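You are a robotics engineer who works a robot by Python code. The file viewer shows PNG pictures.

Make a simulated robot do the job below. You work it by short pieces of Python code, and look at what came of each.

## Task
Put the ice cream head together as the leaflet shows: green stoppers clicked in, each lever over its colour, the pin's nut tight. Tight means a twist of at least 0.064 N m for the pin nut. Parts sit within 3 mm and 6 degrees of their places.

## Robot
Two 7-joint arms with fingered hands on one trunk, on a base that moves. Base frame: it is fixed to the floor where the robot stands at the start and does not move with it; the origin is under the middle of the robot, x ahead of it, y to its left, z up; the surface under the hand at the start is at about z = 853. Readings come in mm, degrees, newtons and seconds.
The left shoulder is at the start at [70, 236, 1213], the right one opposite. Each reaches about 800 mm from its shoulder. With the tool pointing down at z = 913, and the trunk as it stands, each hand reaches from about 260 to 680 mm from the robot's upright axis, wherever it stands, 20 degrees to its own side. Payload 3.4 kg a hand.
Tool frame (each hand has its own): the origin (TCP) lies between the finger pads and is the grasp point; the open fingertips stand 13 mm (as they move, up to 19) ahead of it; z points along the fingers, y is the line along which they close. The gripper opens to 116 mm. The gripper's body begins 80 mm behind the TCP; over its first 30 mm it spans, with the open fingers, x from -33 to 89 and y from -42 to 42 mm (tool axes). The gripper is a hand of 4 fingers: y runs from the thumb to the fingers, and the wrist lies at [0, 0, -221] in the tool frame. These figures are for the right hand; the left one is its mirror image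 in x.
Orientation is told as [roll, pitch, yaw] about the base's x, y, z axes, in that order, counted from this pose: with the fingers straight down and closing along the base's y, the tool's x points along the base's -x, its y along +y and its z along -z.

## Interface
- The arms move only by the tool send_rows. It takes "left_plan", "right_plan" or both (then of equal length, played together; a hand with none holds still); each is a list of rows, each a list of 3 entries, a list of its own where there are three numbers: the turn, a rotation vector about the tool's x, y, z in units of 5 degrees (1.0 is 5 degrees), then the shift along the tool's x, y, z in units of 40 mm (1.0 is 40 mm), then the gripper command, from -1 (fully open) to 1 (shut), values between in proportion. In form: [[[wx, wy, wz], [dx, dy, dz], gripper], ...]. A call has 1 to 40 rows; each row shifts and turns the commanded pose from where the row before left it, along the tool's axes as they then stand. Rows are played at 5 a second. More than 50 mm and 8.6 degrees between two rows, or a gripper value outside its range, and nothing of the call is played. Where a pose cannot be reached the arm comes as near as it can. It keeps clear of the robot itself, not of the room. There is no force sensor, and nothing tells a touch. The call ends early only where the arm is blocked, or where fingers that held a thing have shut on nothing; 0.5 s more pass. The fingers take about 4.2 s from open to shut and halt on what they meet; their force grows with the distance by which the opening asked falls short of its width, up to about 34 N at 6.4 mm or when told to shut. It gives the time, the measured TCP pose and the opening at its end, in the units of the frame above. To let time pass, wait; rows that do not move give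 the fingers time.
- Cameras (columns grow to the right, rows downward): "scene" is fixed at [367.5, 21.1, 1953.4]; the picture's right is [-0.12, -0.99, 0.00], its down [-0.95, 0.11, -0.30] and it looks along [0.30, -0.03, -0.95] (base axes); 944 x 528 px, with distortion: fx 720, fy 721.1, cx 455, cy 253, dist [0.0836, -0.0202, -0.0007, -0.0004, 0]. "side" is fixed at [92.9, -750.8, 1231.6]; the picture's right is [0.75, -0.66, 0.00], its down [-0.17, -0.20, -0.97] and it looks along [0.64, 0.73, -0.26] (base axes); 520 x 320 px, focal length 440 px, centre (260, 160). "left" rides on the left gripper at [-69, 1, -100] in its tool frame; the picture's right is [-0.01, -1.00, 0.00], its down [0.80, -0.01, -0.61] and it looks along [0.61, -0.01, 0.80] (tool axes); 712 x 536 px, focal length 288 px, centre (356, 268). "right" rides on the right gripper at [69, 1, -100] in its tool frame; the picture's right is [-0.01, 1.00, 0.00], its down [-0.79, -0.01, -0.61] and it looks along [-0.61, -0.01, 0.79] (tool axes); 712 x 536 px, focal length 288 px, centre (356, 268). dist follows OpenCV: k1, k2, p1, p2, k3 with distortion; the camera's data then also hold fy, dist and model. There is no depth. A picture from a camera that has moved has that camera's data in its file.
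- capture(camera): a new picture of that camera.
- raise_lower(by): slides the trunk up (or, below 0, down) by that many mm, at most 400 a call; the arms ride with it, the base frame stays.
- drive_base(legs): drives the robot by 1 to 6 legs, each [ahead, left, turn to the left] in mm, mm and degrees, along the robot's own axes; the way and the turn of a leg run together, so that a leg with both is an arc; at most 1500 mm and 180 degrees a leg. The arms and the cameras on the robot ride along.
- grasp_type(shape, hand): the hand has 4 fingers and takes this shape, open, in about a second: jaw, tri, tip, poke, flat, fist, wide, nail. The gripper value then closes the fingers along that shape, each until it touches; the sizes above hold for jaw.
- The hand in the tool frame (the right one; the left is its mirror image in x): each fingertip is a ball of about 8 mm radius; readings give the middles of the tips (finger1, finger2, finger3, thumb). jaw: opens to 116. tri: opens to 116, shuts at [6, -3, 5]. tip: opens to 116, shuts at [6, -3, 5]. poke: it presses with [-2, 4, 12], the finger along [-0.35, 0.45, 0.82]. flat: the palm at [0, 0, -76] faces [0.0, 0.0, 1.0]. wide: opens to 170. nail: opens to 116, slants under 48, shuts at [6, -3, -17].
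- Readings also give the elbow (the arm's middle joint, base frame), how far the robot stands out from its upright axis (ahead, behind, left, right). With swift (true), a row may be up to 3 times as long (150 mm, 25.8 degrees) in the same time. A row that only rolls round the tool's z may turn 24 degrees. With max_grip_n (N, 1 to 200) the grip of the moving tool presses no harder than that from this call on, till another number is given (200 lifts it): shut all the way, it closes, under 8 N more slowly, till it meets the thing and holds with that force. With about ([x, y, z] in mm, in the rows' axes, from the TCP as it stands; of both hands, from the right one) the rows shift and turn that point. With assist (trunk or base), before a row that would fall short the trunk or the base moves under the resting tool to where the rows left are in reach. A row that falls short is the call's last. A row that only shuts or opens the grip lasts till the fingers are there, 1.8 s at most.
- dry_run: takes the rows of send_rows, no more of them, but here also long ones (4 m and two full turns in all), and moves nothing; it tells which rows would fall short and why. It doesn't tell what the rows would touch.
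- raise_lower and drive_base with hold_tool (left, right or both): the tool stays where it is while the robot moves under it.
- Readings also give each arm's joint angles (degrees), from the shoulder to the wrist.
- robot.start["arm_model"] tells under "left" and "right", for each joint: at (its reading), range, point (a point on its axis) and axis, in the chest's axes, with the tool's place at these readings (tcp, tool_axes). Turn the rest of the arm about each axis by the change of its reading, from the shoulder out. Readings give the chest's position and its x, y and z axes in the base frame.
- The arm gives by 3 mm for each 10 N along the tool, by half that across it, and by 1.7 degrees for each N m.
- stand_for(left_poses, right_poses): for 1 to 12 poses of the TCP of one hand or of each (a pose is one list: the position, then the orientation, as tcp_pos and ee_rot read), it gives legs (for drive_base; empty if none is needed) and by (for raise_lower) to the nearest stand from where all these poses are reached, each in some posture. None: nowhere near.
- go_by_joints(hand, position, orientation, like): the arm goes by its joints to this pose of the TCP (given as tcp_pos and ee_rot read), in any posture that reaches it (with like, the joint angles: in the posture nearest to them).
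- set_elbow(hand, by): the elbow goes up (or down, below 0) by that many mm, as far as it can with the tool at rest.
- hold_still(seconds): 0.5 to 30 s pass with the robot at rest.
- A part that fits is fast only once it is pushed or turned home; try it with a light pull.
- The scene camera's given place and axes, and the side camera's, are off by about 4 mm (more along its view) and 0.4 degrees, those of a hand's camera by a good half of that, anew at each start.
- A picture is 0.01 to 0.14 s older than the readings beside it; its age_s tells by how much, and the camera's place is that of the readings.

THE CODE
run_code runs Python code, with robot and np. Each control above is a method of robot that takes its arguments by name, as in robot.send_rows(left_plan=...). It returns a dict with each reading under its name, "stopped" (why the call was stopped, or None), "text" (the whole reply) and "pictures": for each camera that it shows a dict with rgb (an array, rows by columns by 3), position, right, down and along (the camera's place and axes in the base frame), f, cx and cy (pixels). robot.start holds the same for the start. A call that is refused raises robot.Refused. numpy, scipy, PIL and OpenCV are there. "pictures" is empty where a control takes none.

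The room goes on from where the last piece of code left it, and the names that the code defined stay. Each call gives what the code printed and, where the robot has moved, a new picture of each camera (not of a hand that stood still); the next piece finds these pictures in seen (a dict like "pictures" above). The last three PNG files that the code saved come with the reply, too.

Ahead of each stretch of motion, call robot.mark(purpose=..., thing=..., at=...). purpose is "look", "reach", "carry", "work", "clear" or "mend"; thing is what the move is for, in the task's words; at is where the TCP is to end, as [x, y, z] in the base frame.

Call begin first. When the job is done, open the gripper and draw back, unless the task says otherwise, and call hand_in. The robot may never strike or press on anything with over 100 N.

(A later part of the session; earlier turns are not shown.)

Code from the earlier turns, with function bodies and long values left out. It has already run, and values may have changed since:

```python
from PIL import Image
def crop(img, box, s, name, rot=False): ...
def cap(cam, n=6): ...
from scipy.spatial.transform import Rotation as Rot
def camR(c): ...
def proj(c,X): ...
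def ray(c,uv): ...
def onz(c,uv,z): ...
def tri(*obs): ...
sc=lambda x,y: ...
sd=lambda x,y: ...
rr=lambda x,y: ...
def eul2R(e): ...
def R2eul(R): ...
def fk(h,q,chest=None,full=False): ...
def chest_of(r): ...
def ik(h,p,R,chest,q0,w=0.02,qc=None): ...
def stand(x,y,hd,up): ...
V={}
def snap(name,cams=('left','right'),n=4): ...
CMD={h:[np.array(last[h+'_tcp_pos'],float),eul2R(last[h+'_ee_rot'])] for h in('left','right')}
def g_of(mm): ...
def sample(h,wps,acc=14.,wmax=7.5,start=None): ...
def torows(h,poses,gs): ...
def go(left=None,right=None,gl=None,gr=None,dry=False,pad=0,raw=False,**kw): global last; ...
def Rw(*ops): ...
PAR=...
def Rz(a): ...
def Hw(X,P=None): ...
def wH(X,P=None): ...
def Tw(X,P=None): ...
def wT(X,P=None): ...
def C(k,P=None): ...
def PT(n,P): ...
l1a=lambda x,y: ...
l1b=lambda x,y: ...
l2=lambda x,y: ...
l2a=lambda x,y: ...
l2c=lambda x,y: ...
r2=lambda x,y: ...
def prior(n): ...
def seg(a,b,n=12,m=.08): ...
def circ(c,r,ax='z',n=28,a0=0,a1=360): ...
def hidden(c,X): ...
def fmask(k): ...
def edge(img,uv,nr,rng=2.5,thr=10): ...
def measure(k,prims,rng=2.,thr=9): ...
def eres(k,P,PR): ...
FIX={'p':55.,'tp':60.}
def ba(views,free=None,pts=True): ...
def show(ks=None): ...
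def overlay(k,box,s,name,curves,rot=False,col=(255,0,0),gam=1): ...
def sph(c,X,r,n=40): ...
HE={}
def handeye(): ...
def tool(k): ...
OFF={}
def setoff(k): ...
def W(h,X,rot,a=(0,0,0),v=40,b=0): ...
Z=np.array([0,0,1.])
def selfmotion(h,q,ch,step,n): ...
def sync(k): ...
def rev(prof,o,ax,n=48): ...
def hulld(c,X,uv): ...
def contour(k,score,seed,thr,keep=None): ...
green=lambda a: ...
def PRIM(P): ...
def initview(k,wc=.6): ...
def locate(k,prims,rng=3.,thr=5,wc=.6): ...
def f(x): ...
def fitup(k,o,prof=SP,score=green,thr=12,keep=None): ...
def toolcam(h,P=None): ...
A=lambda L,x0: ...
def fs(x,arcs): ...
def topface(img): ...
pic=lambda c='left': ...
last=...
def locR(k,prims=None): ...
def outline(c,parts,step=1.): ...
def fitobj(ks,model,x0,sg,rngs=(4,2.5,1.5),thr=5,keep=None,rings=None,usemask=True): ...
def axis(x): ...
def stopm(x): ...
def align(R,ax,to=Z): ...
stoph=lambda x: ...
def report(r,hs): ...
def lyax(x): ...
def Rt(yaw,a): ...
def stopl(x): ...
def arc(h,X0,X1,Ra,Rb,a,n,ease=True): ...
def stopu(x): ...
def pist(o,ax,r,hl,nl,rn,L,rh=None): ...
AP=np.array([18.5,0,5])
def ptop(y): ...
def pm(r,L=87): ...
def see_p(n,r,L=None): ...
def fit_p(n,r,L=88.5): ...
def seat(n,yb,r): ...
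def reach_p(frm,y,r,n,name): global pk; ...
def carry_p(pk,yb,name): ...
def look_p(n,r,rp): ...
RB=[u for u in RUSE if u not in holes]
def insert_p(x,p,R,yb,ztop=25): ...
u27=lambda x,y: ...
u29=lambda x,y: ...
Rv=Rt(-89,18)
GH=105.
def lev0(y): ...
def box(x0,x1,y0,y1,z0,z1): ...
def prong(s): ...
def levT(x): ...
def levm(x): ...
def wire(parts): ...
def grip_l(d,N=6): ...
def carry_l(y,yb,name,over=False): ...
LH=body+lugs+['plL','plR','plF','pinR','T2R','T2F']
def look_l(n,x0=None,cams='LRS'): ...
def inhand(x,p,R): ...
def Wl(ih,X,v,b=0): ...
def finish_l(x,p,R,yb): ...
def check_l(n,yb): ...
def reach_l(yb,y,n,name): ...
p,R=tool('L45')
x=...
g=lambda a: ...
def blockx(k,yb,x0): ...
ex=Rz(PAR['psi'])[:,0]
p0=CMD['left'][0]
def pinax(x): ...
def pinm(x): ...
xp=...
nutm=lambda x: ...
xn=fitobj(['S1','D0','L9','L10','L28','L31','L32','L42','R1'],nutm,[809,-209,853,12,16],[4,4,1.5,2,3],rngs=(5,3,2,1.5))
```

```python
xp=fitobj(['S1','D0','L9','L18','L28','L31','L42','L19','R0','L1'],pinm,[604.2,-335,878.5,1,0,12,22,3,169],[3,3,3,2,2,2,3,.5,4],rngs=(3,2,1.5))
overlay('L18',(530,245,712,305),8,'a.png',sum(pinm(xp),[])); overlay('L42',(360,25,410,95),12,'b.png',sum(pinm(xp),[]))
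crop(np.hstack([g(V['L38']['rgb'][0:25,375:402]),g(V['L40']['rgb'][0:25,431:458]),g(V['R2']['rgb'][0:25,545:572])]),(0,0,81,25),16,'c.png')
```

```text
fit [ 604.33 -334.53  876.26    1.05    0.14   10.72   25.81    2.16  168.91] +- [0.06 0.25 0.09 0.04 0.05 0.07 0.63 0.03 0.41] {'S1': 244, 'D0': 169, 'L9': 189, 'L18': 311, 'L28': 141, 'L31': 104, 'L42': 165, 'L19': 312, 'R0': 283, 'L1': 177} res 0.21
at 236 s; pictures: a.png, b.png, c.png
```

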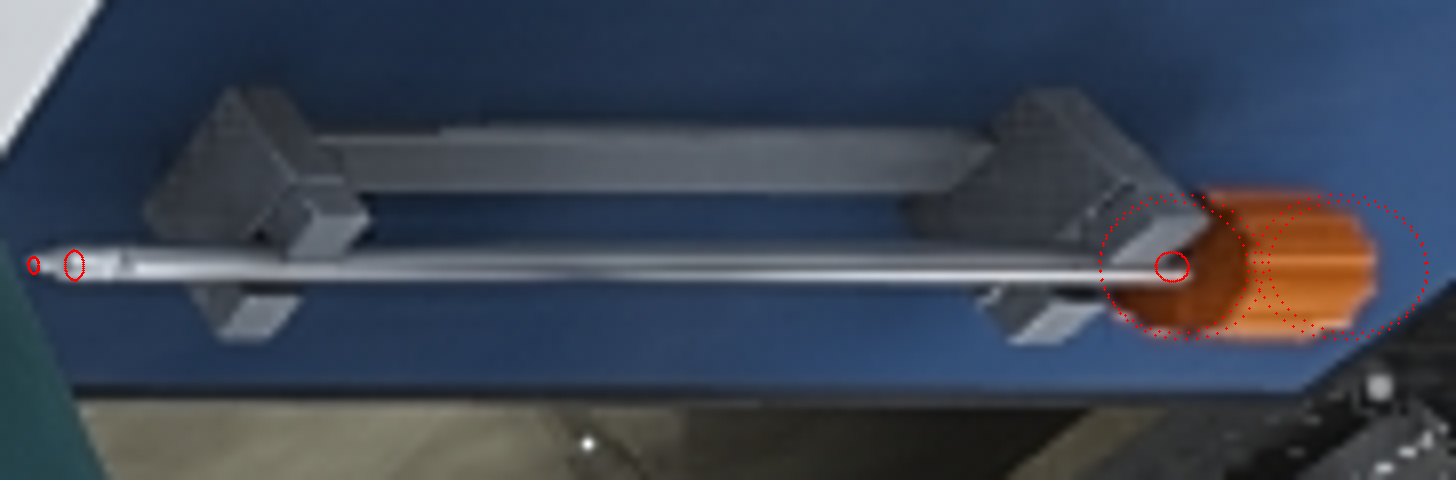

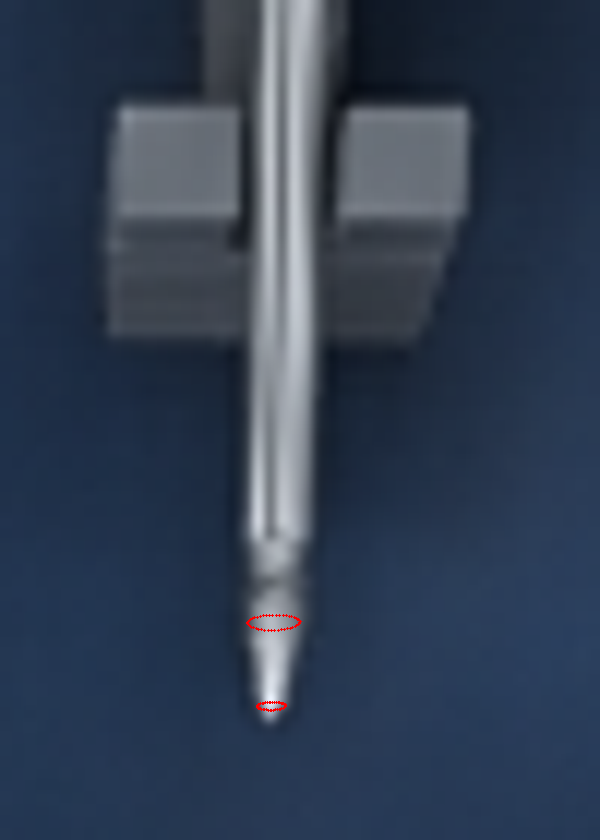

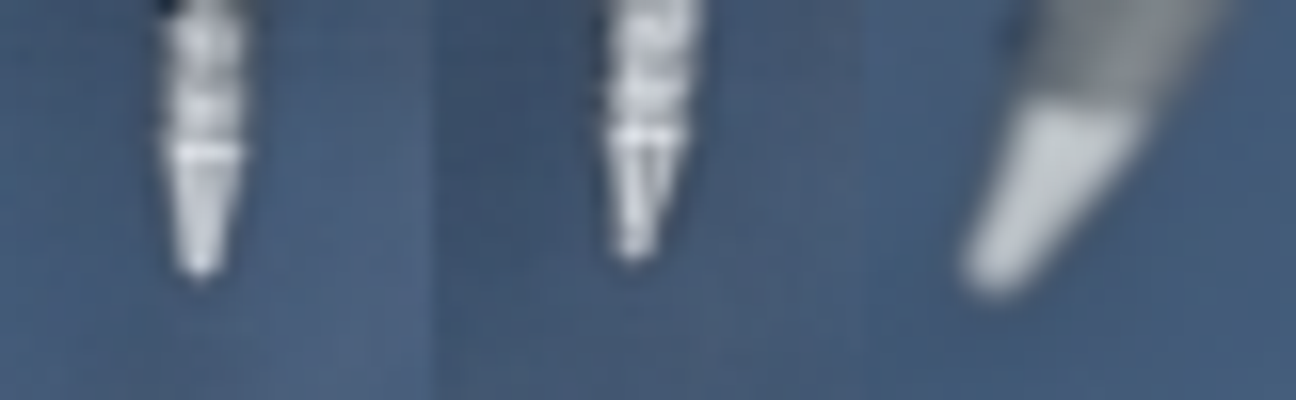

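```python
AN=np.array([-19.,0,5]); ey=Rz(PAR['psi'])[:,1]
Rn0=lambda yaw:Rt(yaw,-4.8)
NAX=Rn0(0).T@(-Z)   # nut axis in the tool frame
def Rs(phi): return Rz(PAR['psi'])@Rot.from_euler('x',-90,degrees=True).as_matrix()@Rn0(-90-phi)
print(NAX,Rs(0)@NAX,Rs(0)[:,0],Rs(90)[:,0])
nutp=np.array([808.5,-208.8,853.2+11]); nute=Hw([-33,78+11,13.3])
def segd(a,b,c,d): return min(np.linalg.norm(seg(a,b,30,0)[:,None]-seg(c,d,12,0)[None],axis=2).ravel())
for S in [(265,-80,-22,70),(270,-100,-25,70),(270,-110,-18,70)]:
    ch=stand(*S); print(S)
    q,e,m_=ik('left',nutp-Rn0(-80)@AN,Rn0(-80),ch,np.array([75,15,-80,60,-100,75,-90.]),qc=np.array([75,15,-80,60,-100,75,-90.])); ps=fk('left',q,ch,True)[2]
    print(' nut pick',q.round(0),round(e,1),'elbow',ps[3].round(0),'forearm axis to brown lever',round(segd(ps[3],ps[5],Hw([-33,-55,0]),Hw([-33,-55,120]))))
    q=np.array([30,70,-70,80,-60,60,-100.])
    for phi in(0,-90,-180,-270):
        q,e,m_=ik('left',nute-Rs(phi)@AN,Rs(phi),ch,q); print(' screw',phi,q.round(0),round(e,1),fk('left',q,ch,True)[2][3].round(0))
    q=np.array(last['right_joint angles'])
    for X,R_ in(([604,-325,881],Rt(91,0)),([689,-225,996],Rt(91,0)),([686,-87,996],Rt(91,0)),([686,-87,986],Rt(91,28))):
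        q,e,m_=ik('right',np.array(X,float),R_,ch,q); print(' right',X,q.round(0),round(e,1),fk('right',q,ch,True)[2][3].round(0))
c=C('L38'); print([onz(c,u,z).round(0) for z in(100,) for u in[(549,125),(545,205),(520,237),(525,97),(450,237),(456,96)]])
c=C('D0'); print('legs', [onz(C('S0'),u,z).round(0) for u in[(590,372),(329,408)] for z in (0,)])
```

```text
[-0.08  0.    1.  ] [ 0.02 -1.   -0.  ] [-0.    0.08 -1.  ] [ 0.99  0.1  -0.  ]
(265, -80, -22, 70)
 nut pick [  69.   12.  -91.   54. -105.   78. -104.] 0.0 elbow [ 666.   45. 1184.] forearm axis to brown lever 62
 screw 0 [ 150.  147. -146.   96.  -61.   93. -172.] 48.3 [ 398.  296. 1080.]
 screw -90 [ 146.  147. -147.   93.  -50.   96. -101.] 12.5 [ 383.  301. 1087.]
 screw -180 [ 146.  147. -147.   92.  -44.   93.  -11.] 12.2 [ 384.  301. 1086.]
 screw -270 [ 146.  147. -147.   93.  -48.   87.   79.] 12.7 [ 384.  301. 1086.]
 right [604, -325, 881] [  68.   35.  -98.  103. -113.   75.   49.] 0.0 [ 399. -532. 1190.]
 right [689, -225, 996] [ 86.  11. -97.  86. -93.  82.  52.] 0.0 [ 487. -449. 1262.]
 right [686, -87, 996] [ 84. -14. -96.  69. -93.  83.  60.] 0.0 [ 515. -337. 1254.]
 right [686, -87, 986] [ 75.   5. -90.  81. -87.  64.  49.] 0.0 [ 490. -421. 1210.]
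(270, -100, -25, 70)
 nut pick [  68.   24.  -91.   67. -106.   78.  -99.] 0.0 elbow [ 689.   56. 1185.] forearm axis to brown lever 71
 screw 0 [ 146.  147. -140.   93.  -59.   98. -172.] 55.8 [ 410.  276. 1088.]
 screw -90 [ 140.  144. -147.   87.  -42.   98. -109.] 0.0 [ 401.  292. 1106.]
 screw -180 [ 140.  144. -147.   87.  -36.   95.  -19.] 0.0 [ 401.  292. 1106.]
 screw -270 [ 140.  144. -147.   87.  -39.   89.   71.] 0.0 [ 401.  292. 1107.]
 right [604, -325, 881] [  67.   28.  -97.  101. -114.   77.   50.] 0.0 [ 401. -538. 1181.]
 right [689, -225, 996] [ 85.   4. -96.  82. -94.  83.  52.] 0.0 [ 487. -450. 1256.]
 right [686, -87, 996] [ 82. -22. -95.  62. -95.  85.  58.] 0.0 [ 507. -332. 1249.]
 right [686, -87, 986] [ 74.  -2. -91.  76. -87.  64.  48.] 0.0 [ 488. -420. 1210.]
(270, -110, -18, 70)
 nut pick [  69.   12.  -92.   57. -106.   78. -105.] 0.0 elbow [ 662.   42. 1183.] forearm axis to brown lever 61
 screw 0 [ 156.  147. -147.   92.  -62.   98. -172.] 46.5 [ 396.  267. 1071.]
 screw -90 [ 152.  147. -147.   89.  -53.  102.  -99.] 15.4 [ 383.  271. 1076.]
 screw -180 [ 153.  147. -147.   88.  -48.   99.   -8.] 15.0 [ 384.  271. 1076.]
 screw -270 [ 153.  147. -147.   89.  -52.   93.   82.] 15.7 [ 384.  271. 1076.]
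 right [604, -325, 881] [  62.   37.  -92.  108. -118.   80.   55.] 0.0 [ 417. -556. 1171.]
 right [689, -225, 996] [ 84.  13. -95.  90. -95.  84.  59.] 0.0 [ 513. -471. 1254.]
 right [686, -87, 996] [ 85. -13. -97.  70. -93.  83.  65.] 0.0 [ 538. -351. 1256.]
 right [686, -87, 986] [ 74.   6. -91.  84. -90.  62.  55.] 0.0 [ 515. -441. 1209.]
[array([ -42., -186.,  100.]), array([-96.,  87., 100.]), array([-28., 213., 100.]), array([  60., -268.,  100.]), array([248., 221., 100.]), array([ 294., -265.,  100.])]
legs [array([ 591., -387.,    0.]), array([582., 317.,   0.])]
at 236 s; pictures: none, as the robot has not moved
```

```python
tc=toolcam('right'); print(tc['position'],HE['right'][0]); tl=toolcam('left'); print(tl['position'])
tips=[np.array([a*19,b*66,5.]) for a in(1,-1) for b in(1,-1)]
def ov(c,img,box,s):
    q={**c,'rgb':img}; overlay(q,box,s,'t.png',[sph(q,t,8) for t in tips]); return np.array(Image.open('t.png'))
A_=np.hstack([ov(tc,V['R0']['rgb'],(150,175,250,315),6),ov(tc,V['R0']['rgb'],(475,175,575,315),6)])
B_=np.hstack([ov(tl,V['L1']['rgb'],(150,175,250,315),6),ov(tl,V['L1']['rgb'],(470,175,570,315),6)])
import os; os.remove('t.png')
Image.fromarray(A_).save('a.png'); Image.fromarray(B_).save('b.png')
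p,R=tool('R44'); overlay('L44',(180,40,480,115),5,'c.png',[sph(C('L44'),p+R@t,8) for t in tips])
```

```text
[ 66.39  -1.25 -96.47] [ 69.     0.85 -99.39]
[ -69.5     1.95 -100.2 ]
at 236 s; pictures: a.png, b.png, c.png
```

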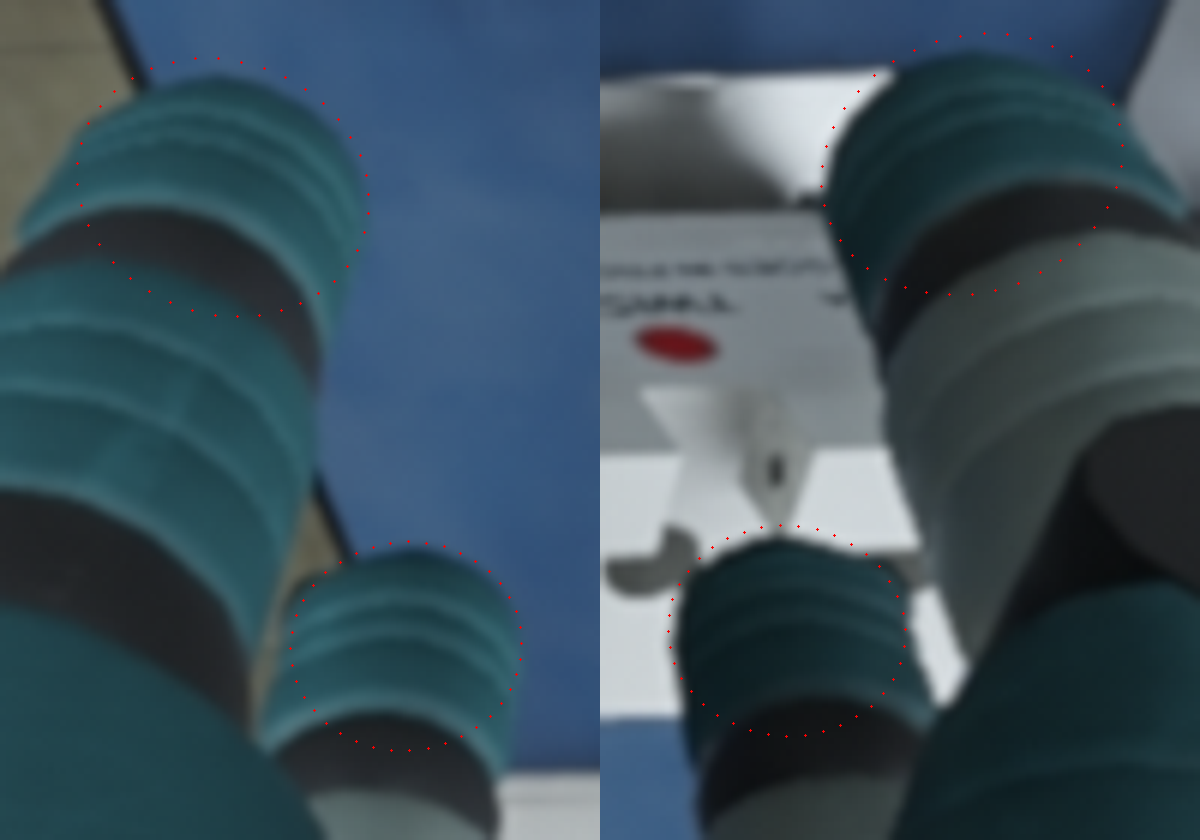

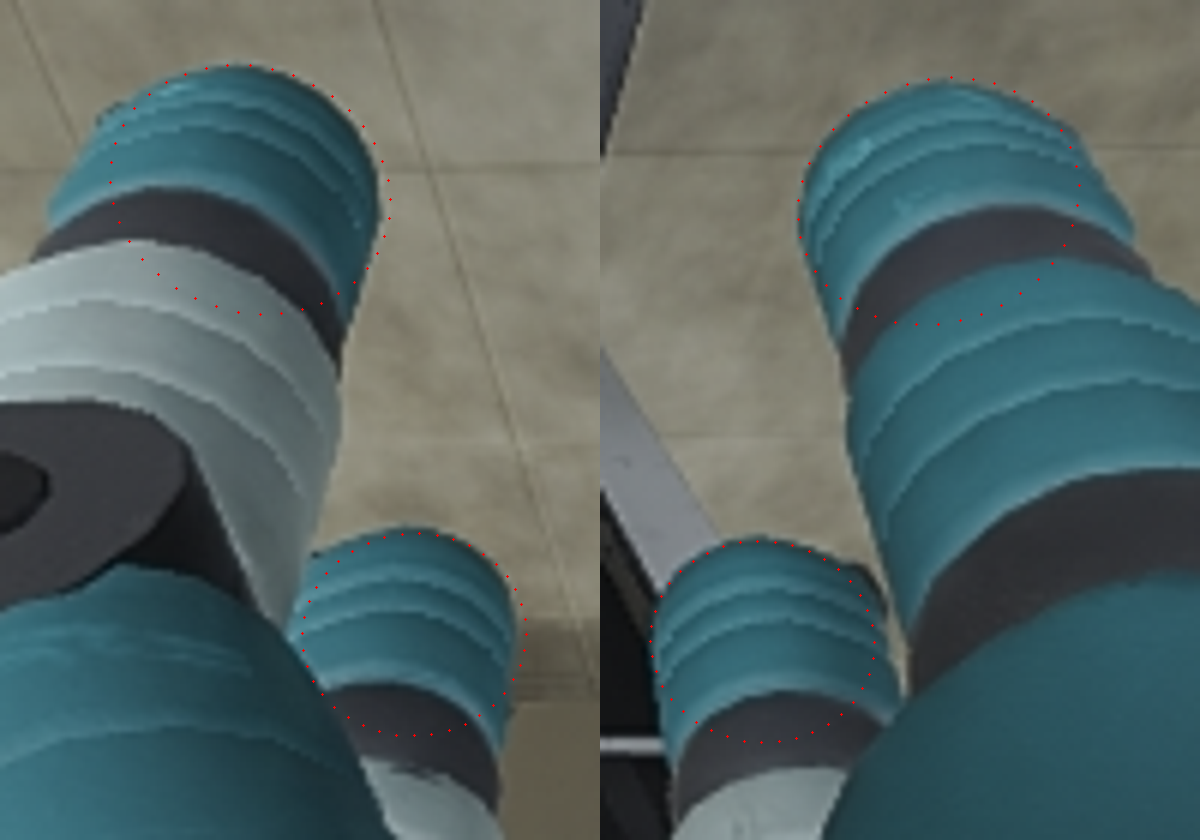

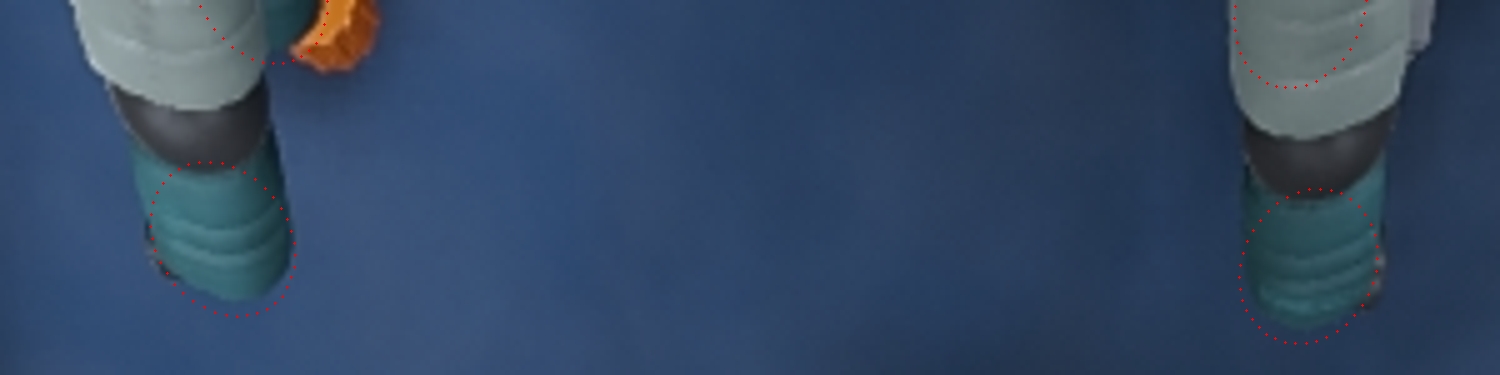

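```python
def sethe(h,pos):
    d=HE[h][1]@(np.array(pos)-HE[h][0])
    for i in range(3):
        dd=float(d[i])-PAR[f'{h}{i}']; PAR[f'{h}{i}']=FIX[f'{h}{i}']=float(d[i])
        for k in V:
            if V[k]['cam']==h and f'{k}_{i}' in PAR: PAR[f'{k}_{i}']-=dd
sethe('right',[67.2,-1.4,-95.85]); sethe('left',[-69.5,1.7,-100.2])
ANr=np.array([19.,0,5]); AFr=np.array([-19.,0,5]); Rr=Rt(91,0); TZ=853.1
OFF['right']=(np.array([-1.2,.4,-.7]),Rot.from_rotvec(np.radians([.15,.15,-.2])).as_matrix())
OFF['left']=(np.array([1.3,.8,.4]),OFF['left'][1])
nut0=np.array([808.5,-208.8,TZ]); N1=np.array([580,-10,TZ])
robot.mark(purpose="reach", thing="pin nut", at=W('right',nut0+Z*10.5,Rr,ANr)[0].tolist())
wl=[(CMD['left'][0]+Z*50,None,22,20),W('left',[590,40,1135],Rt(-70,8),AP,36,45),W('left',[585,215,1010],Rn0(-60),AP,36)]
wr=[W('right',nut0+Z*75,Rr,ANr,22,30),W('right',nut0+Z*32,Rr,ANr,20)]
go(left=wl,right=wr,dry=True); go(left=wl,right=wr,gr=34,gl=34,pad=2)
snap('48',('left','right','scene','side'),3); V['R48']['dup']=False
```

```text
14 rows every row is in reach
left fingertips at the last pose, as now bent (base frame): [[627.0, 196.0, 1007.0], [607.0, 228.0, 1010.0], [563.0, 202.0, 1010.0], [582.0, 169.0, 1007.0]]
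right fingertips at the last pose, as now bent (base frame): [[742.0, -210.0, 886.0], [741.0, -172.0, 886.0], [873.0, -169.0, 886.0], [874.0, -207.0, 886.0]]
16 rows, clock 240.0
  left [595.2, 197.3, 1011.9] off [ 2.1 -0.6 -1.1] [0.1 0.2 0.2] gap 34.0 tips yz [[25.7, 5.4], [25.3, 4.7], [-25.2, 4.6], [-25.1, 4.9]] q [  72   64  -81  132 -101   94  -82]
  right [808.4, -188.7, 891.8] off [-1.   1.5  1. ] [ 0.1 -0.1  0. ] gap 32.7 tips yz [[24.3, 5.3], [24.8, 5.4], [-25.3, 5.2], [-25.4, 5.0]] q [  69   27  -87   65 -105   76   38]
at 240 s; pictures: scene, right, left, side
```

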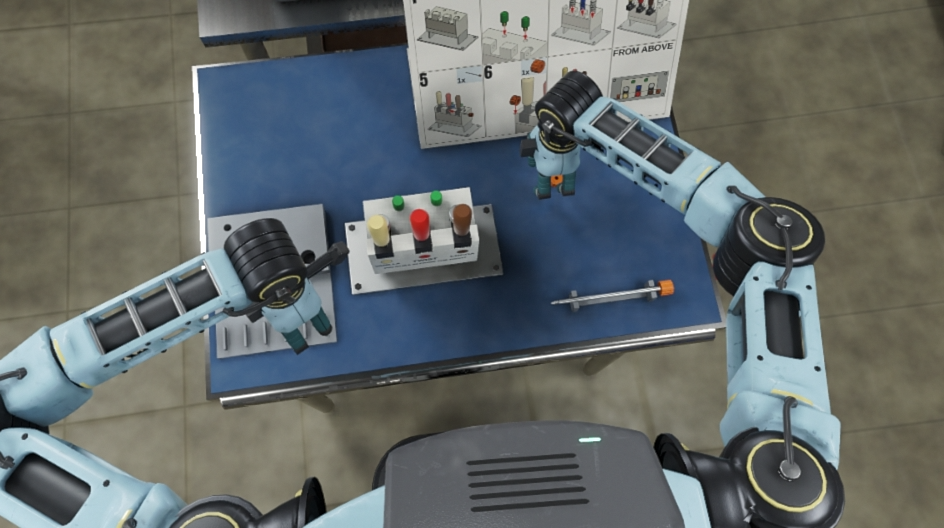

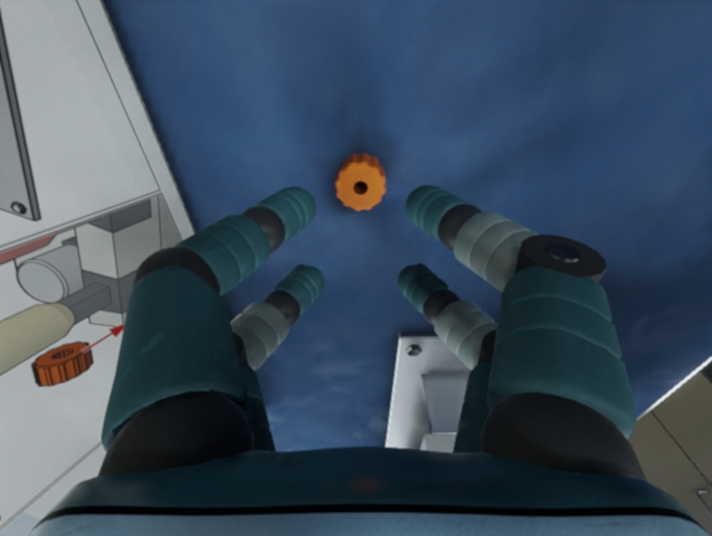

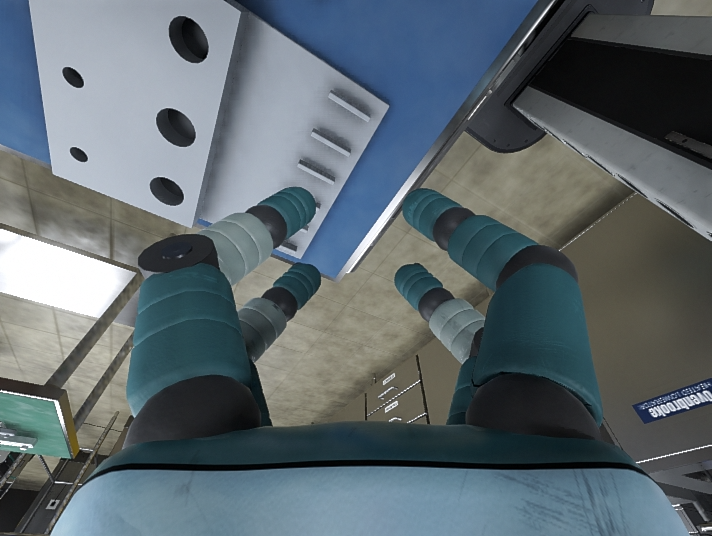

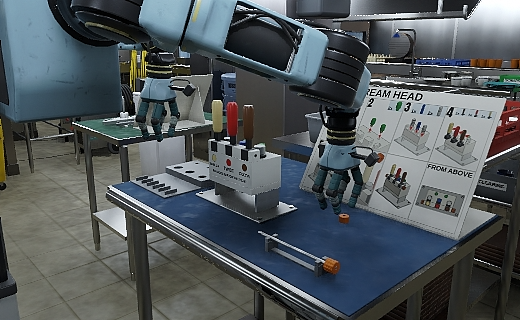

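```python
def nutm(x): return [rev([(10.9,0),(10.9,14)],x[:3],axis(x))]
def see_nut(k,o,wc=.4,sz=.4):
    initview(k,wc); setoff(k); p,R=tool(k)
    x=fitobj([k],nutm,np.r_[o,0,0],[3,3,sz,.1,.1],rngs=(6,3,2),rings={k:lambda x:circ(x[:3]+14*axis(x),3.15,n=24)}); return x,p,R
x,p,R=see_nut('R48',nut0); print(R.T@(x[:3]-p))
go(right=[W('right',x[:3]+Z*10.3,Rr,ANr,8)])
snap('49',('right',),3); o=x[:3].copy(); x,p,R=see_nut('R49',o,.8); print(R.T@(x[:3]-p))
overlay('R49',(290,150,430,250),7,'a.png',sum(nutm(x),[])+[sph(C('R49'),p+R@[19,b*24.9,5],8) for b in(1,-1)])
```

```text
R48 tool [ 807.93 -189.41  890.51] [-0.18  0.12 91.19] minus cmd [-1.44  0.79 -0.29] [ 0.04 -0.03 -0.01]
fit [ 808.37 -208.16  851.82    0.04   -0.03] +- [0.05 0.12 0.28 0.1  0.1 ] {'R48': 167} res 0.49
[18.67  0.07 38.73]
4 rows, clock 241.5
  right [807.9, -188.7, 868.2] off [-1.6  1.3  0.8] [0.  0.4 0.3] gap 32.7 tips yz [[24.3, 5.3], [24.8, 5.4], [-25.3, 5.2], [-25.4, 5.0]] q [  67   25  -88   60 -105   74   36]
R49 tool [ 807.37 -189.45  867.03] [ 0.26  0.13 91.21] minus cmd [-2.11  0.51 -0.38] [-0.1   0.22  0.2 ]
fit [ 808.1  -208.38  850.55    0.04   -0.01] +- [0.04 0.11 0.22 0.1  0.1 ] {'R49': 195} res 0.52
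[18.91 -0.41 16.52]
at 242 s; pictures: scene, right, side, a.png
```

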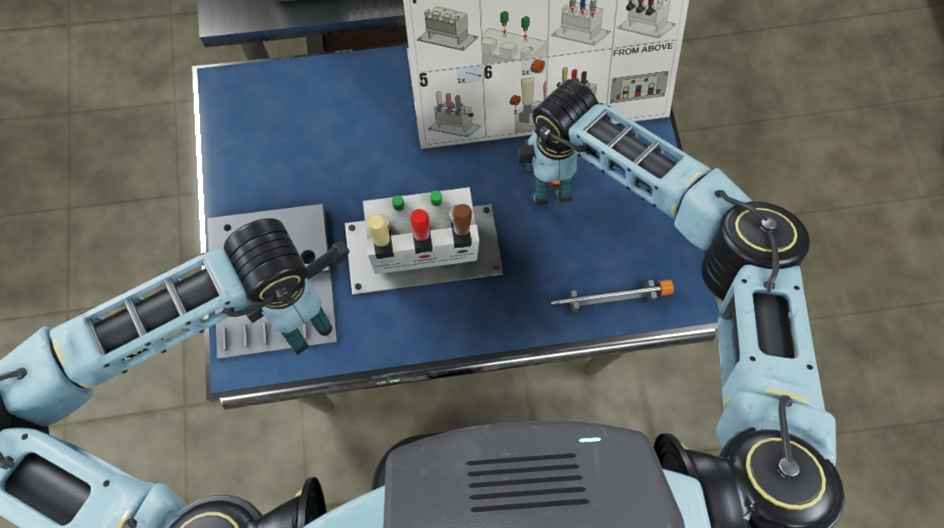

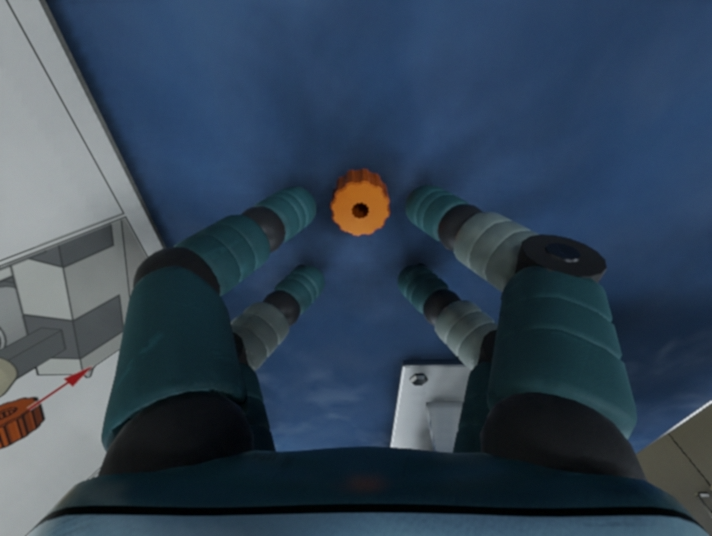

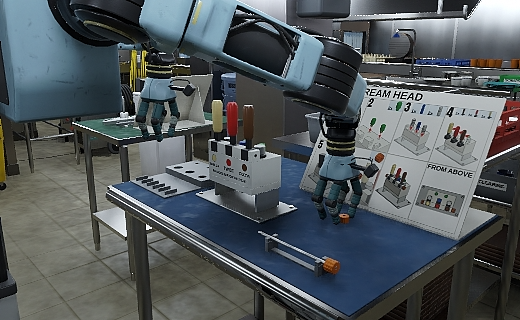

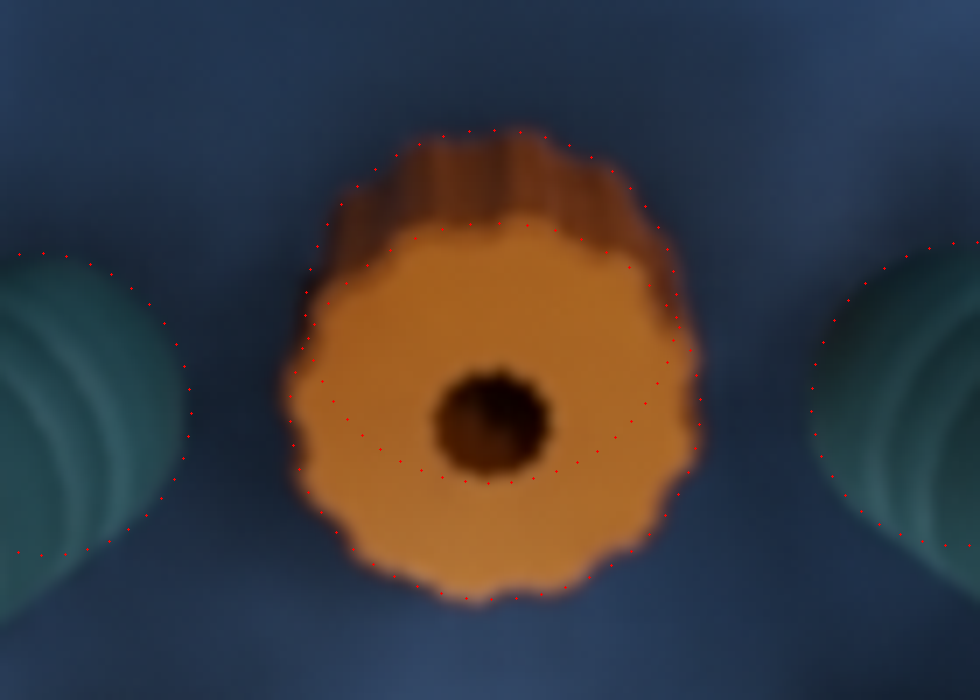

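```python
go(right=[(CMD['right'][0]+[.4,-.5,.4],None,5)],gr=0,max_grip_n=4,pad=7); ra=cap('right',4)['rgb']; zpick=CMD['right'][0][2]
robot.mark(purpose="carry", thing="pin nut (within the left hand's reach)", at=W('right',N1+Z*10,Rr,ANr)[0].tolist())
go(right=[(CMD['right'][0]+Z*12,None,6)]); rb=cap('right',4)['rgb']
crop(np.hstack([a[150:250,300:420] for a in(V['R49']['rgb'],ra,rb)]),(0,0,360,100),4,'a.png')
```

```text
8 rows, clock 244.7
  right [807.2, -190.5, 868.9] off [-2.7 -0.   1.1] [0.  0.4 0.3] gap 8.0 tips yz [[18.3, 5.0], [6.3, 3.9], [-5.9, 3.7], [-14.3, 4.8]] q [  67   25  -87   60 -105   74   36]
3 rows, clock 245.7
  right [809.6, -188.8, 880.7] off [-0.3  1.7  0.9] [0.  0.3 0.3] gap 8.0 tips yz [[18.3, 5.0], [6.3, 3.9], [-5.9, 3.7], [-14.3, 4.8]] q [  68   26  -87   62 -105   75   37]
at 246 s; pictures: scene, right, side, a.png
```

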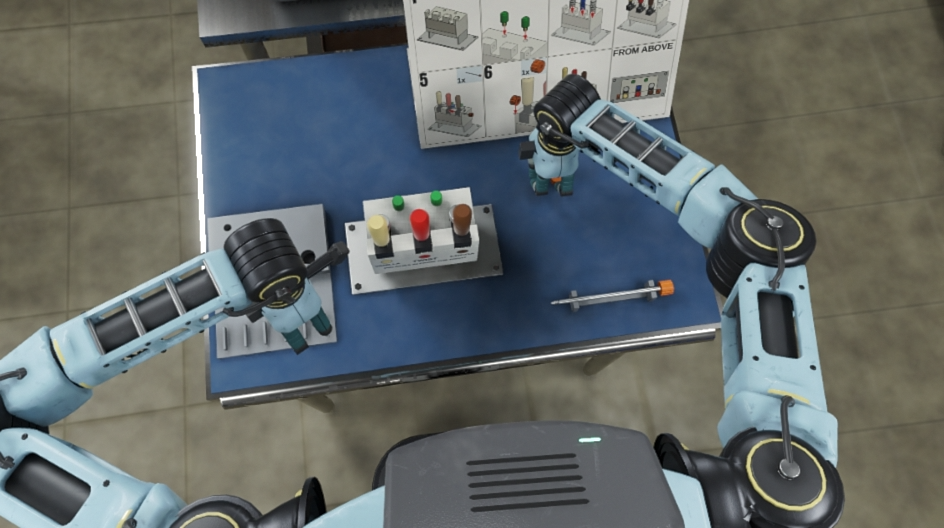

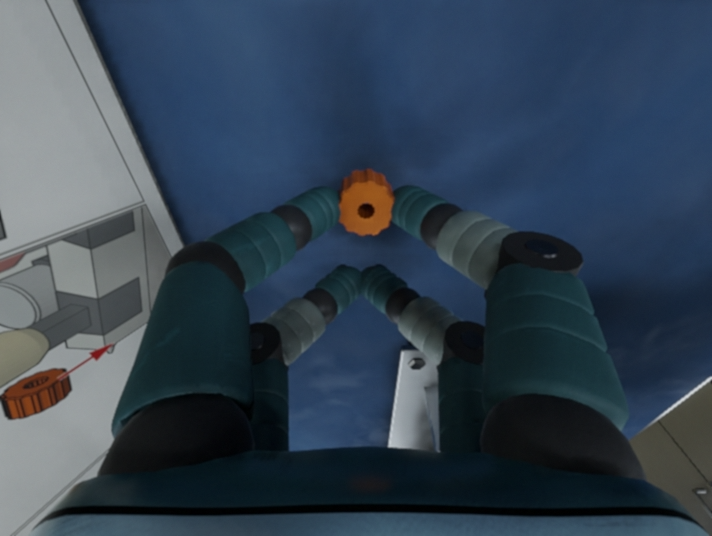

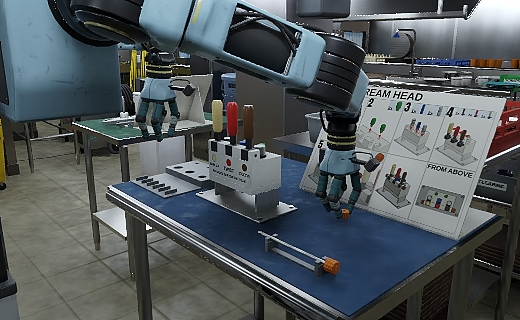

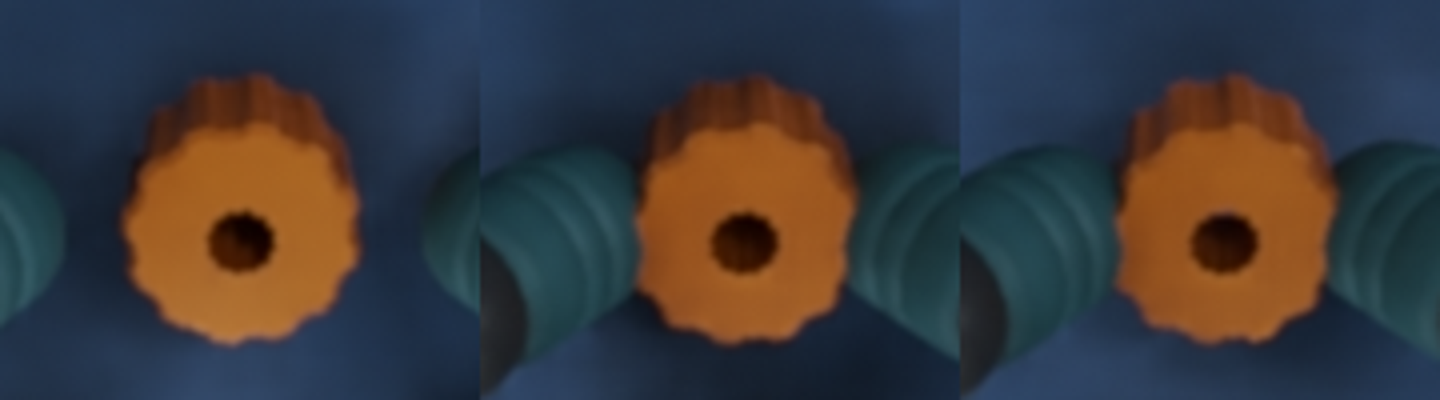

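```python
import inspect
snap('50',('left','right','scene','side'),3)
Image.fromarray(V['S50']['rgb'].astype(np.uint8)).resize((1416,792)).save('a.png')
Image.fromarray(V['D50']['rgb'].astype(np.uint8)).resize((1300,800)).save('b.png')
Image.fromarray(np.hstack([V['L50']['rgb'],V['R50']['rgb']]).astype(np.uint8)).save('c.png')
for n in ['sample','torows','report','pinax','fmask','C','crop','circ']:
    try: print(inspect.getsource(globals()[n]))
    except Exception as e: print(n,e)
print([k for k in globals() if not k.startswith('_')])
```

```text
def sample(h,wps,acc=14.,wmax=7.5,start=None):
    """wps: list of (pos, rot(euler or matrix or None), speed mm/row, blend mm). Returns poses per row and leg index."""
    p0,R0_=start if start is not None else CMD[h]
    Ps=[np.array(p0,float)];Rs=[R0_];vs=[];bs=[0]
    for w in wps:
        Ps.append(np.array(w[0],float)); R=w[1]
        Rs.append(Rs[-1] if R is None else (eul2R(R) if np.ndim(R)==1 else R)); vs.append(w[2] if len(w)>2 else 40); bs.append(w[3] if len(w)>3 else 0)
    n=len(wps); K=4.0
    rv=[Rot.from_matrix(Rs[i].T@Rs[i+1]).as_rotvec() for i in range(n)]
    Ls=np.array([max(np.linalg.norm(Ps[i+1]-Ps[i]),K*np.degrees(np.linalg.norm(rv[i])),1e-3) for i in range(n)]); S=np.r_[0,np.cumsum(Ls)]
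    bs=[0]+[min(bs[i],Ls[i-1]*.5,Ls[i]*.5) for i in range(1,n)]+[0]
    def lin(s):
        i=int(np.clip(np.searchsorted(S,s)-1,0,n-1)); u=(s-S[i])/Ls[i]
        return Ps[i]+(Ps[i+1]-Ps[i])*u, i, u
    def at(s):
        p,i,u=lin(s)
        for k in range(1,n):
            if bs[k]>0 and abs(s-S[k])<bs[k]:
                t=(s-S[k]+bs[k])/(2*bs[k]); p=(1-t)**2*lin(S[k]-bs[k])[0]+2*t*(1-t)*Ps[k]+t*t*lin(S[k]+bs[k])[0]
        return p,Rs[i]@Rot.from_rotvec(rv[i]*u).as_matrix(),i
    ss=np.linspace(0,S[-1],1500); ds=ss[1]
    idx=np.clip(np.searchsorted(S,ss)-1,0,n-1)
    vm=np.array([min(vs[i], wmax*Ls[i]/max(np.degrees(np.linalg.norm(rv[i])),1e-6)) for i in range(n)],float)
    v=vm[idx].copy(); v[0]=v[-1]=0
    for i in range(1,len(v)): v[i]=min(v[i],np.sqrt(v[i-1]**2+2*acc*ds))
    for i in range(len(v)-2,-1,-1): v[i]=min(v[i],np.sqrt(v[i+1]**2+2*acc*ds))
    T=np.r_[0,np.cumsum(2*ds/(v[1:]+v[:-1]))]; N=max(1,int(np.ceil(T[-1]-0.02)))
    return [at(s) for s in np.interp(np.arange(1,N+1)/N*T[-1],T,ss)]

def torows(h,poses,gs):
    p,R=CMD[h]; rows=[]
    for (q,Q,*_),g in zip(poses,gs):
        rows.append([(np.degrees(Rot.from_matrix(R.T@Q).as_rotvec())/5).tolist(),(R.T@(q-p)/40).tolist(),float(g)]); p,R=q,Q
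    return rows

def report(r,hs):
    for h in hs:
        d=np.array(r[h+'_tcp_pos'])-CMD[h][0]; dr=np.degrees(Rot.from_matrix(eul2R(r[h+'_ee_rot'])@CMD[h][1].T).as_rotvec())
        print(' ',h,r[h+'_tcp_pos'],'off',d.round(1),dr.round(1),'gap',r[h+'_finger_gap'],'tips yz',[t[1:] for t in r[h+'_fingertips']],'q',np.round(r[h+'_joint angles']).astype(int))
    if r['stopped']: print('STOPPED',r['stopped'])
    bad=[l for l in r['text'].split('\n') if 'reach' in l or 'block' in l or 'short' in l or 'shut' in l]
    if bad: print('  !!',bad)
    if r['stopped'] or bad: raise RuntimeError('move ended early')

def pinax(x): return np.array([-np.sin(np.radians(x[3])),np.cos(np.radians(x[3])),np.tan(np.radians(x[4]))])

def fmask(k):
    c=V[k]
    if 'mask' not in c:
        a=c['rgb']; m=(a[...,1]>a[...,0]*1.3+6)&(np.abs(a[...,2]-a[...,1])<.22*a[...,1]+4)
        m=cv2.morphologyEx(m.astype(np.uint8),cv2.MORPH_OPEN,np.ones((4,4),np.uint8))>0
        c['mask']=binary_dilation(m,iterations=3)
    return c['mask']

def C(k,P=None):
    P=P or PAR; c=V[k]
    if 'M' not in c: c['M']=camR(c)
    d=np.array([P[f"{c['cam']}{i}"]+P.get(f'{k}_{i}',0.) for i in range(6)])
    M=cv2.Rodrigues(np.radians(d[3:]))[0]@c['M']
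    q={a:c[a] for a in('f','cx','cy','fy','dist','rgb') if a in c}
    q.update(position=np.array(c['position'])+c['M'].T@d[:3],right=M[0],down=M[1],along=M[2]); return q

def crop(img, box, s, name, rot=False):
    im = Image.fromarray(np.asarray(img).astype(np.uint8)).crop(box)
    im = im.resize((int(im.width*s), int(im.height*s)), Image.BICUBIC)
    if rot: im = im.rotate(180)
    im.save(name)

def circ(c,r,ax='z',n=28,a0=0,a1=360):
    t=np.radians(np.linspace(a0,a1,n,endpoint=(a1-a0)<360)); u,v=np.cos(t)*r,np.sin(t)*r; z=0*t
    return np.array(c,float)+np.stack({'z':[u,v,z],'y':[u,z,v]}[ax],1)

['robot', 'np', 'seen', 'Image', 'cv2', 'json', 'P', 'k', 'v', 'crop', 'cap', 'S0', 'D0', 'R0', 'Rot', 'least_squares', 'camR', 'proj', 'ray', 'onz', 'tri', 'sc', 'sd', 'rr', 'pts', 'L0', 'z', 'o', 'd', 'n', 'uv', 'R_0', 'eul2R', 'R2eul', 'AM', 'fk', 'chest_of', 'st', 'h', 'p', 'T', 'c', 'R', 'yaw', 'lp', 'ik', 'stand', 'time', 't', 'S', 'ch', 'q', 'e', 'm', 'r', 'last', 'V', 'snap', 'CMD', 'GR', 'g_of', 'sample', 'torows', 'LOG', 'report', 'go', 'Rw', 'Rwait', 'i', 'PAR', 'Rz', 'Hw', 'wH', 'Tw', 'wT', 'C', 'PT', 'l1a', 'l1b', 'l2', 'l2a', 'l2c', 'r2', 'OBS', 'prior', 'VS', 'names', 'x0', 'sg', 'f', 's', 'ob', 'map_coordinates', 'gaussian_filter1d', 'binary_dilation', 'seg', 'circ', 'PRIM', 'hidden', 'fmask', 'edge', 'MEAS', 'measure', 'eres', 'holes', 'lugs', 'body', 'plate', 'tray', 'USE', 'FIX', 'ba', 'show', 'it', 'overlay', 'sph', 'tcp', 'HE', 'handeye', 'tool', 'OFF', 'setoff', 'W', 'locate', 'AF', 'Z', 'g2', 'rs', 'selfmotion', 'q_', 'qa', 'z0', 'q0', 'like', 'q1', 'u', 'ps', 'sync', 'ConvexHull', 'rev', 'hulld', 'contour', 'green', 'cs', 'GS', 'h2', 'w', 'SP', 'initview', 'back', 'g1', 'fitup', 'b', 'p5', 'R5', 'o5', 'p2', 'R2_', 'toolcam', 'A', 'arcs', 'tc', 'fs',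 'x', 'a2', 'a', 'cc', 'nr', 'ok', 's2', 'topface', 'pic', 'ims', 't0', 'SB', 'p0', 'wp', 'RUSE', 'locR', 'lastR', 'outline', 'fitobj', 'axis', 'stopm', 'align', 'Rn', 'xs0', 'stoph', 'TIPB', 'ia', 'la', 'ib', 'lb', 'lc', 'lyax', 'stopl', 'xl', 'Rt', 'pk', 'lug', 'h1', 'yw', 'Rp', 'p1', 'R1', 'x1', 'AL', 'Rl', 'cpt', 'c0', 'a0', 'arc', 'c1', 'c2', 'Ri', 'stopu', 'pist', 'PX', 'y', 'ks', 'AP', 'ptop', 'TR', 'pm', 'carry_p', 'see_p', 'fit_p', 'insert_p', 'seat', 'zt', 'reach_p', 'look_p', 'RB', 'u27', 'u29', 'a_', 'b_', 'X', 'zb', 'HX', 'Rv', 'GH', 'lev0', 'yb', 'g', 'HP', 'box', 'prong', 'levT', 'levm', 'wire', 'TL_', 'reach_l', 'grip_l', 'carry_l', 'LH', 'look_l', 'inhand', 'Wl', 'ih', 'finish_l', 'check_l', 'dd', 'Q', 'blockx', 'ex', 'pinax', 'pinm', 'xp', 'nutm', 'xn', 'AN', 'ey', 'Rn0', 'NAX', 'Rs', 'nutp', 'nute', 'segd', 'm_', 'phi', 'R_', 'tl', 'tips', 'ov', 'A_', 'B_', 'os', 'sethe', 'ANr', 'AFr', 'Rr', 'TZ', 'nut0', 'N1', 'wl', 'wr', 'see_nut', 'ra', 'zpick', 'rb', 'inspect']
at 246 s; pictures: a.png, b.png, c.png
```

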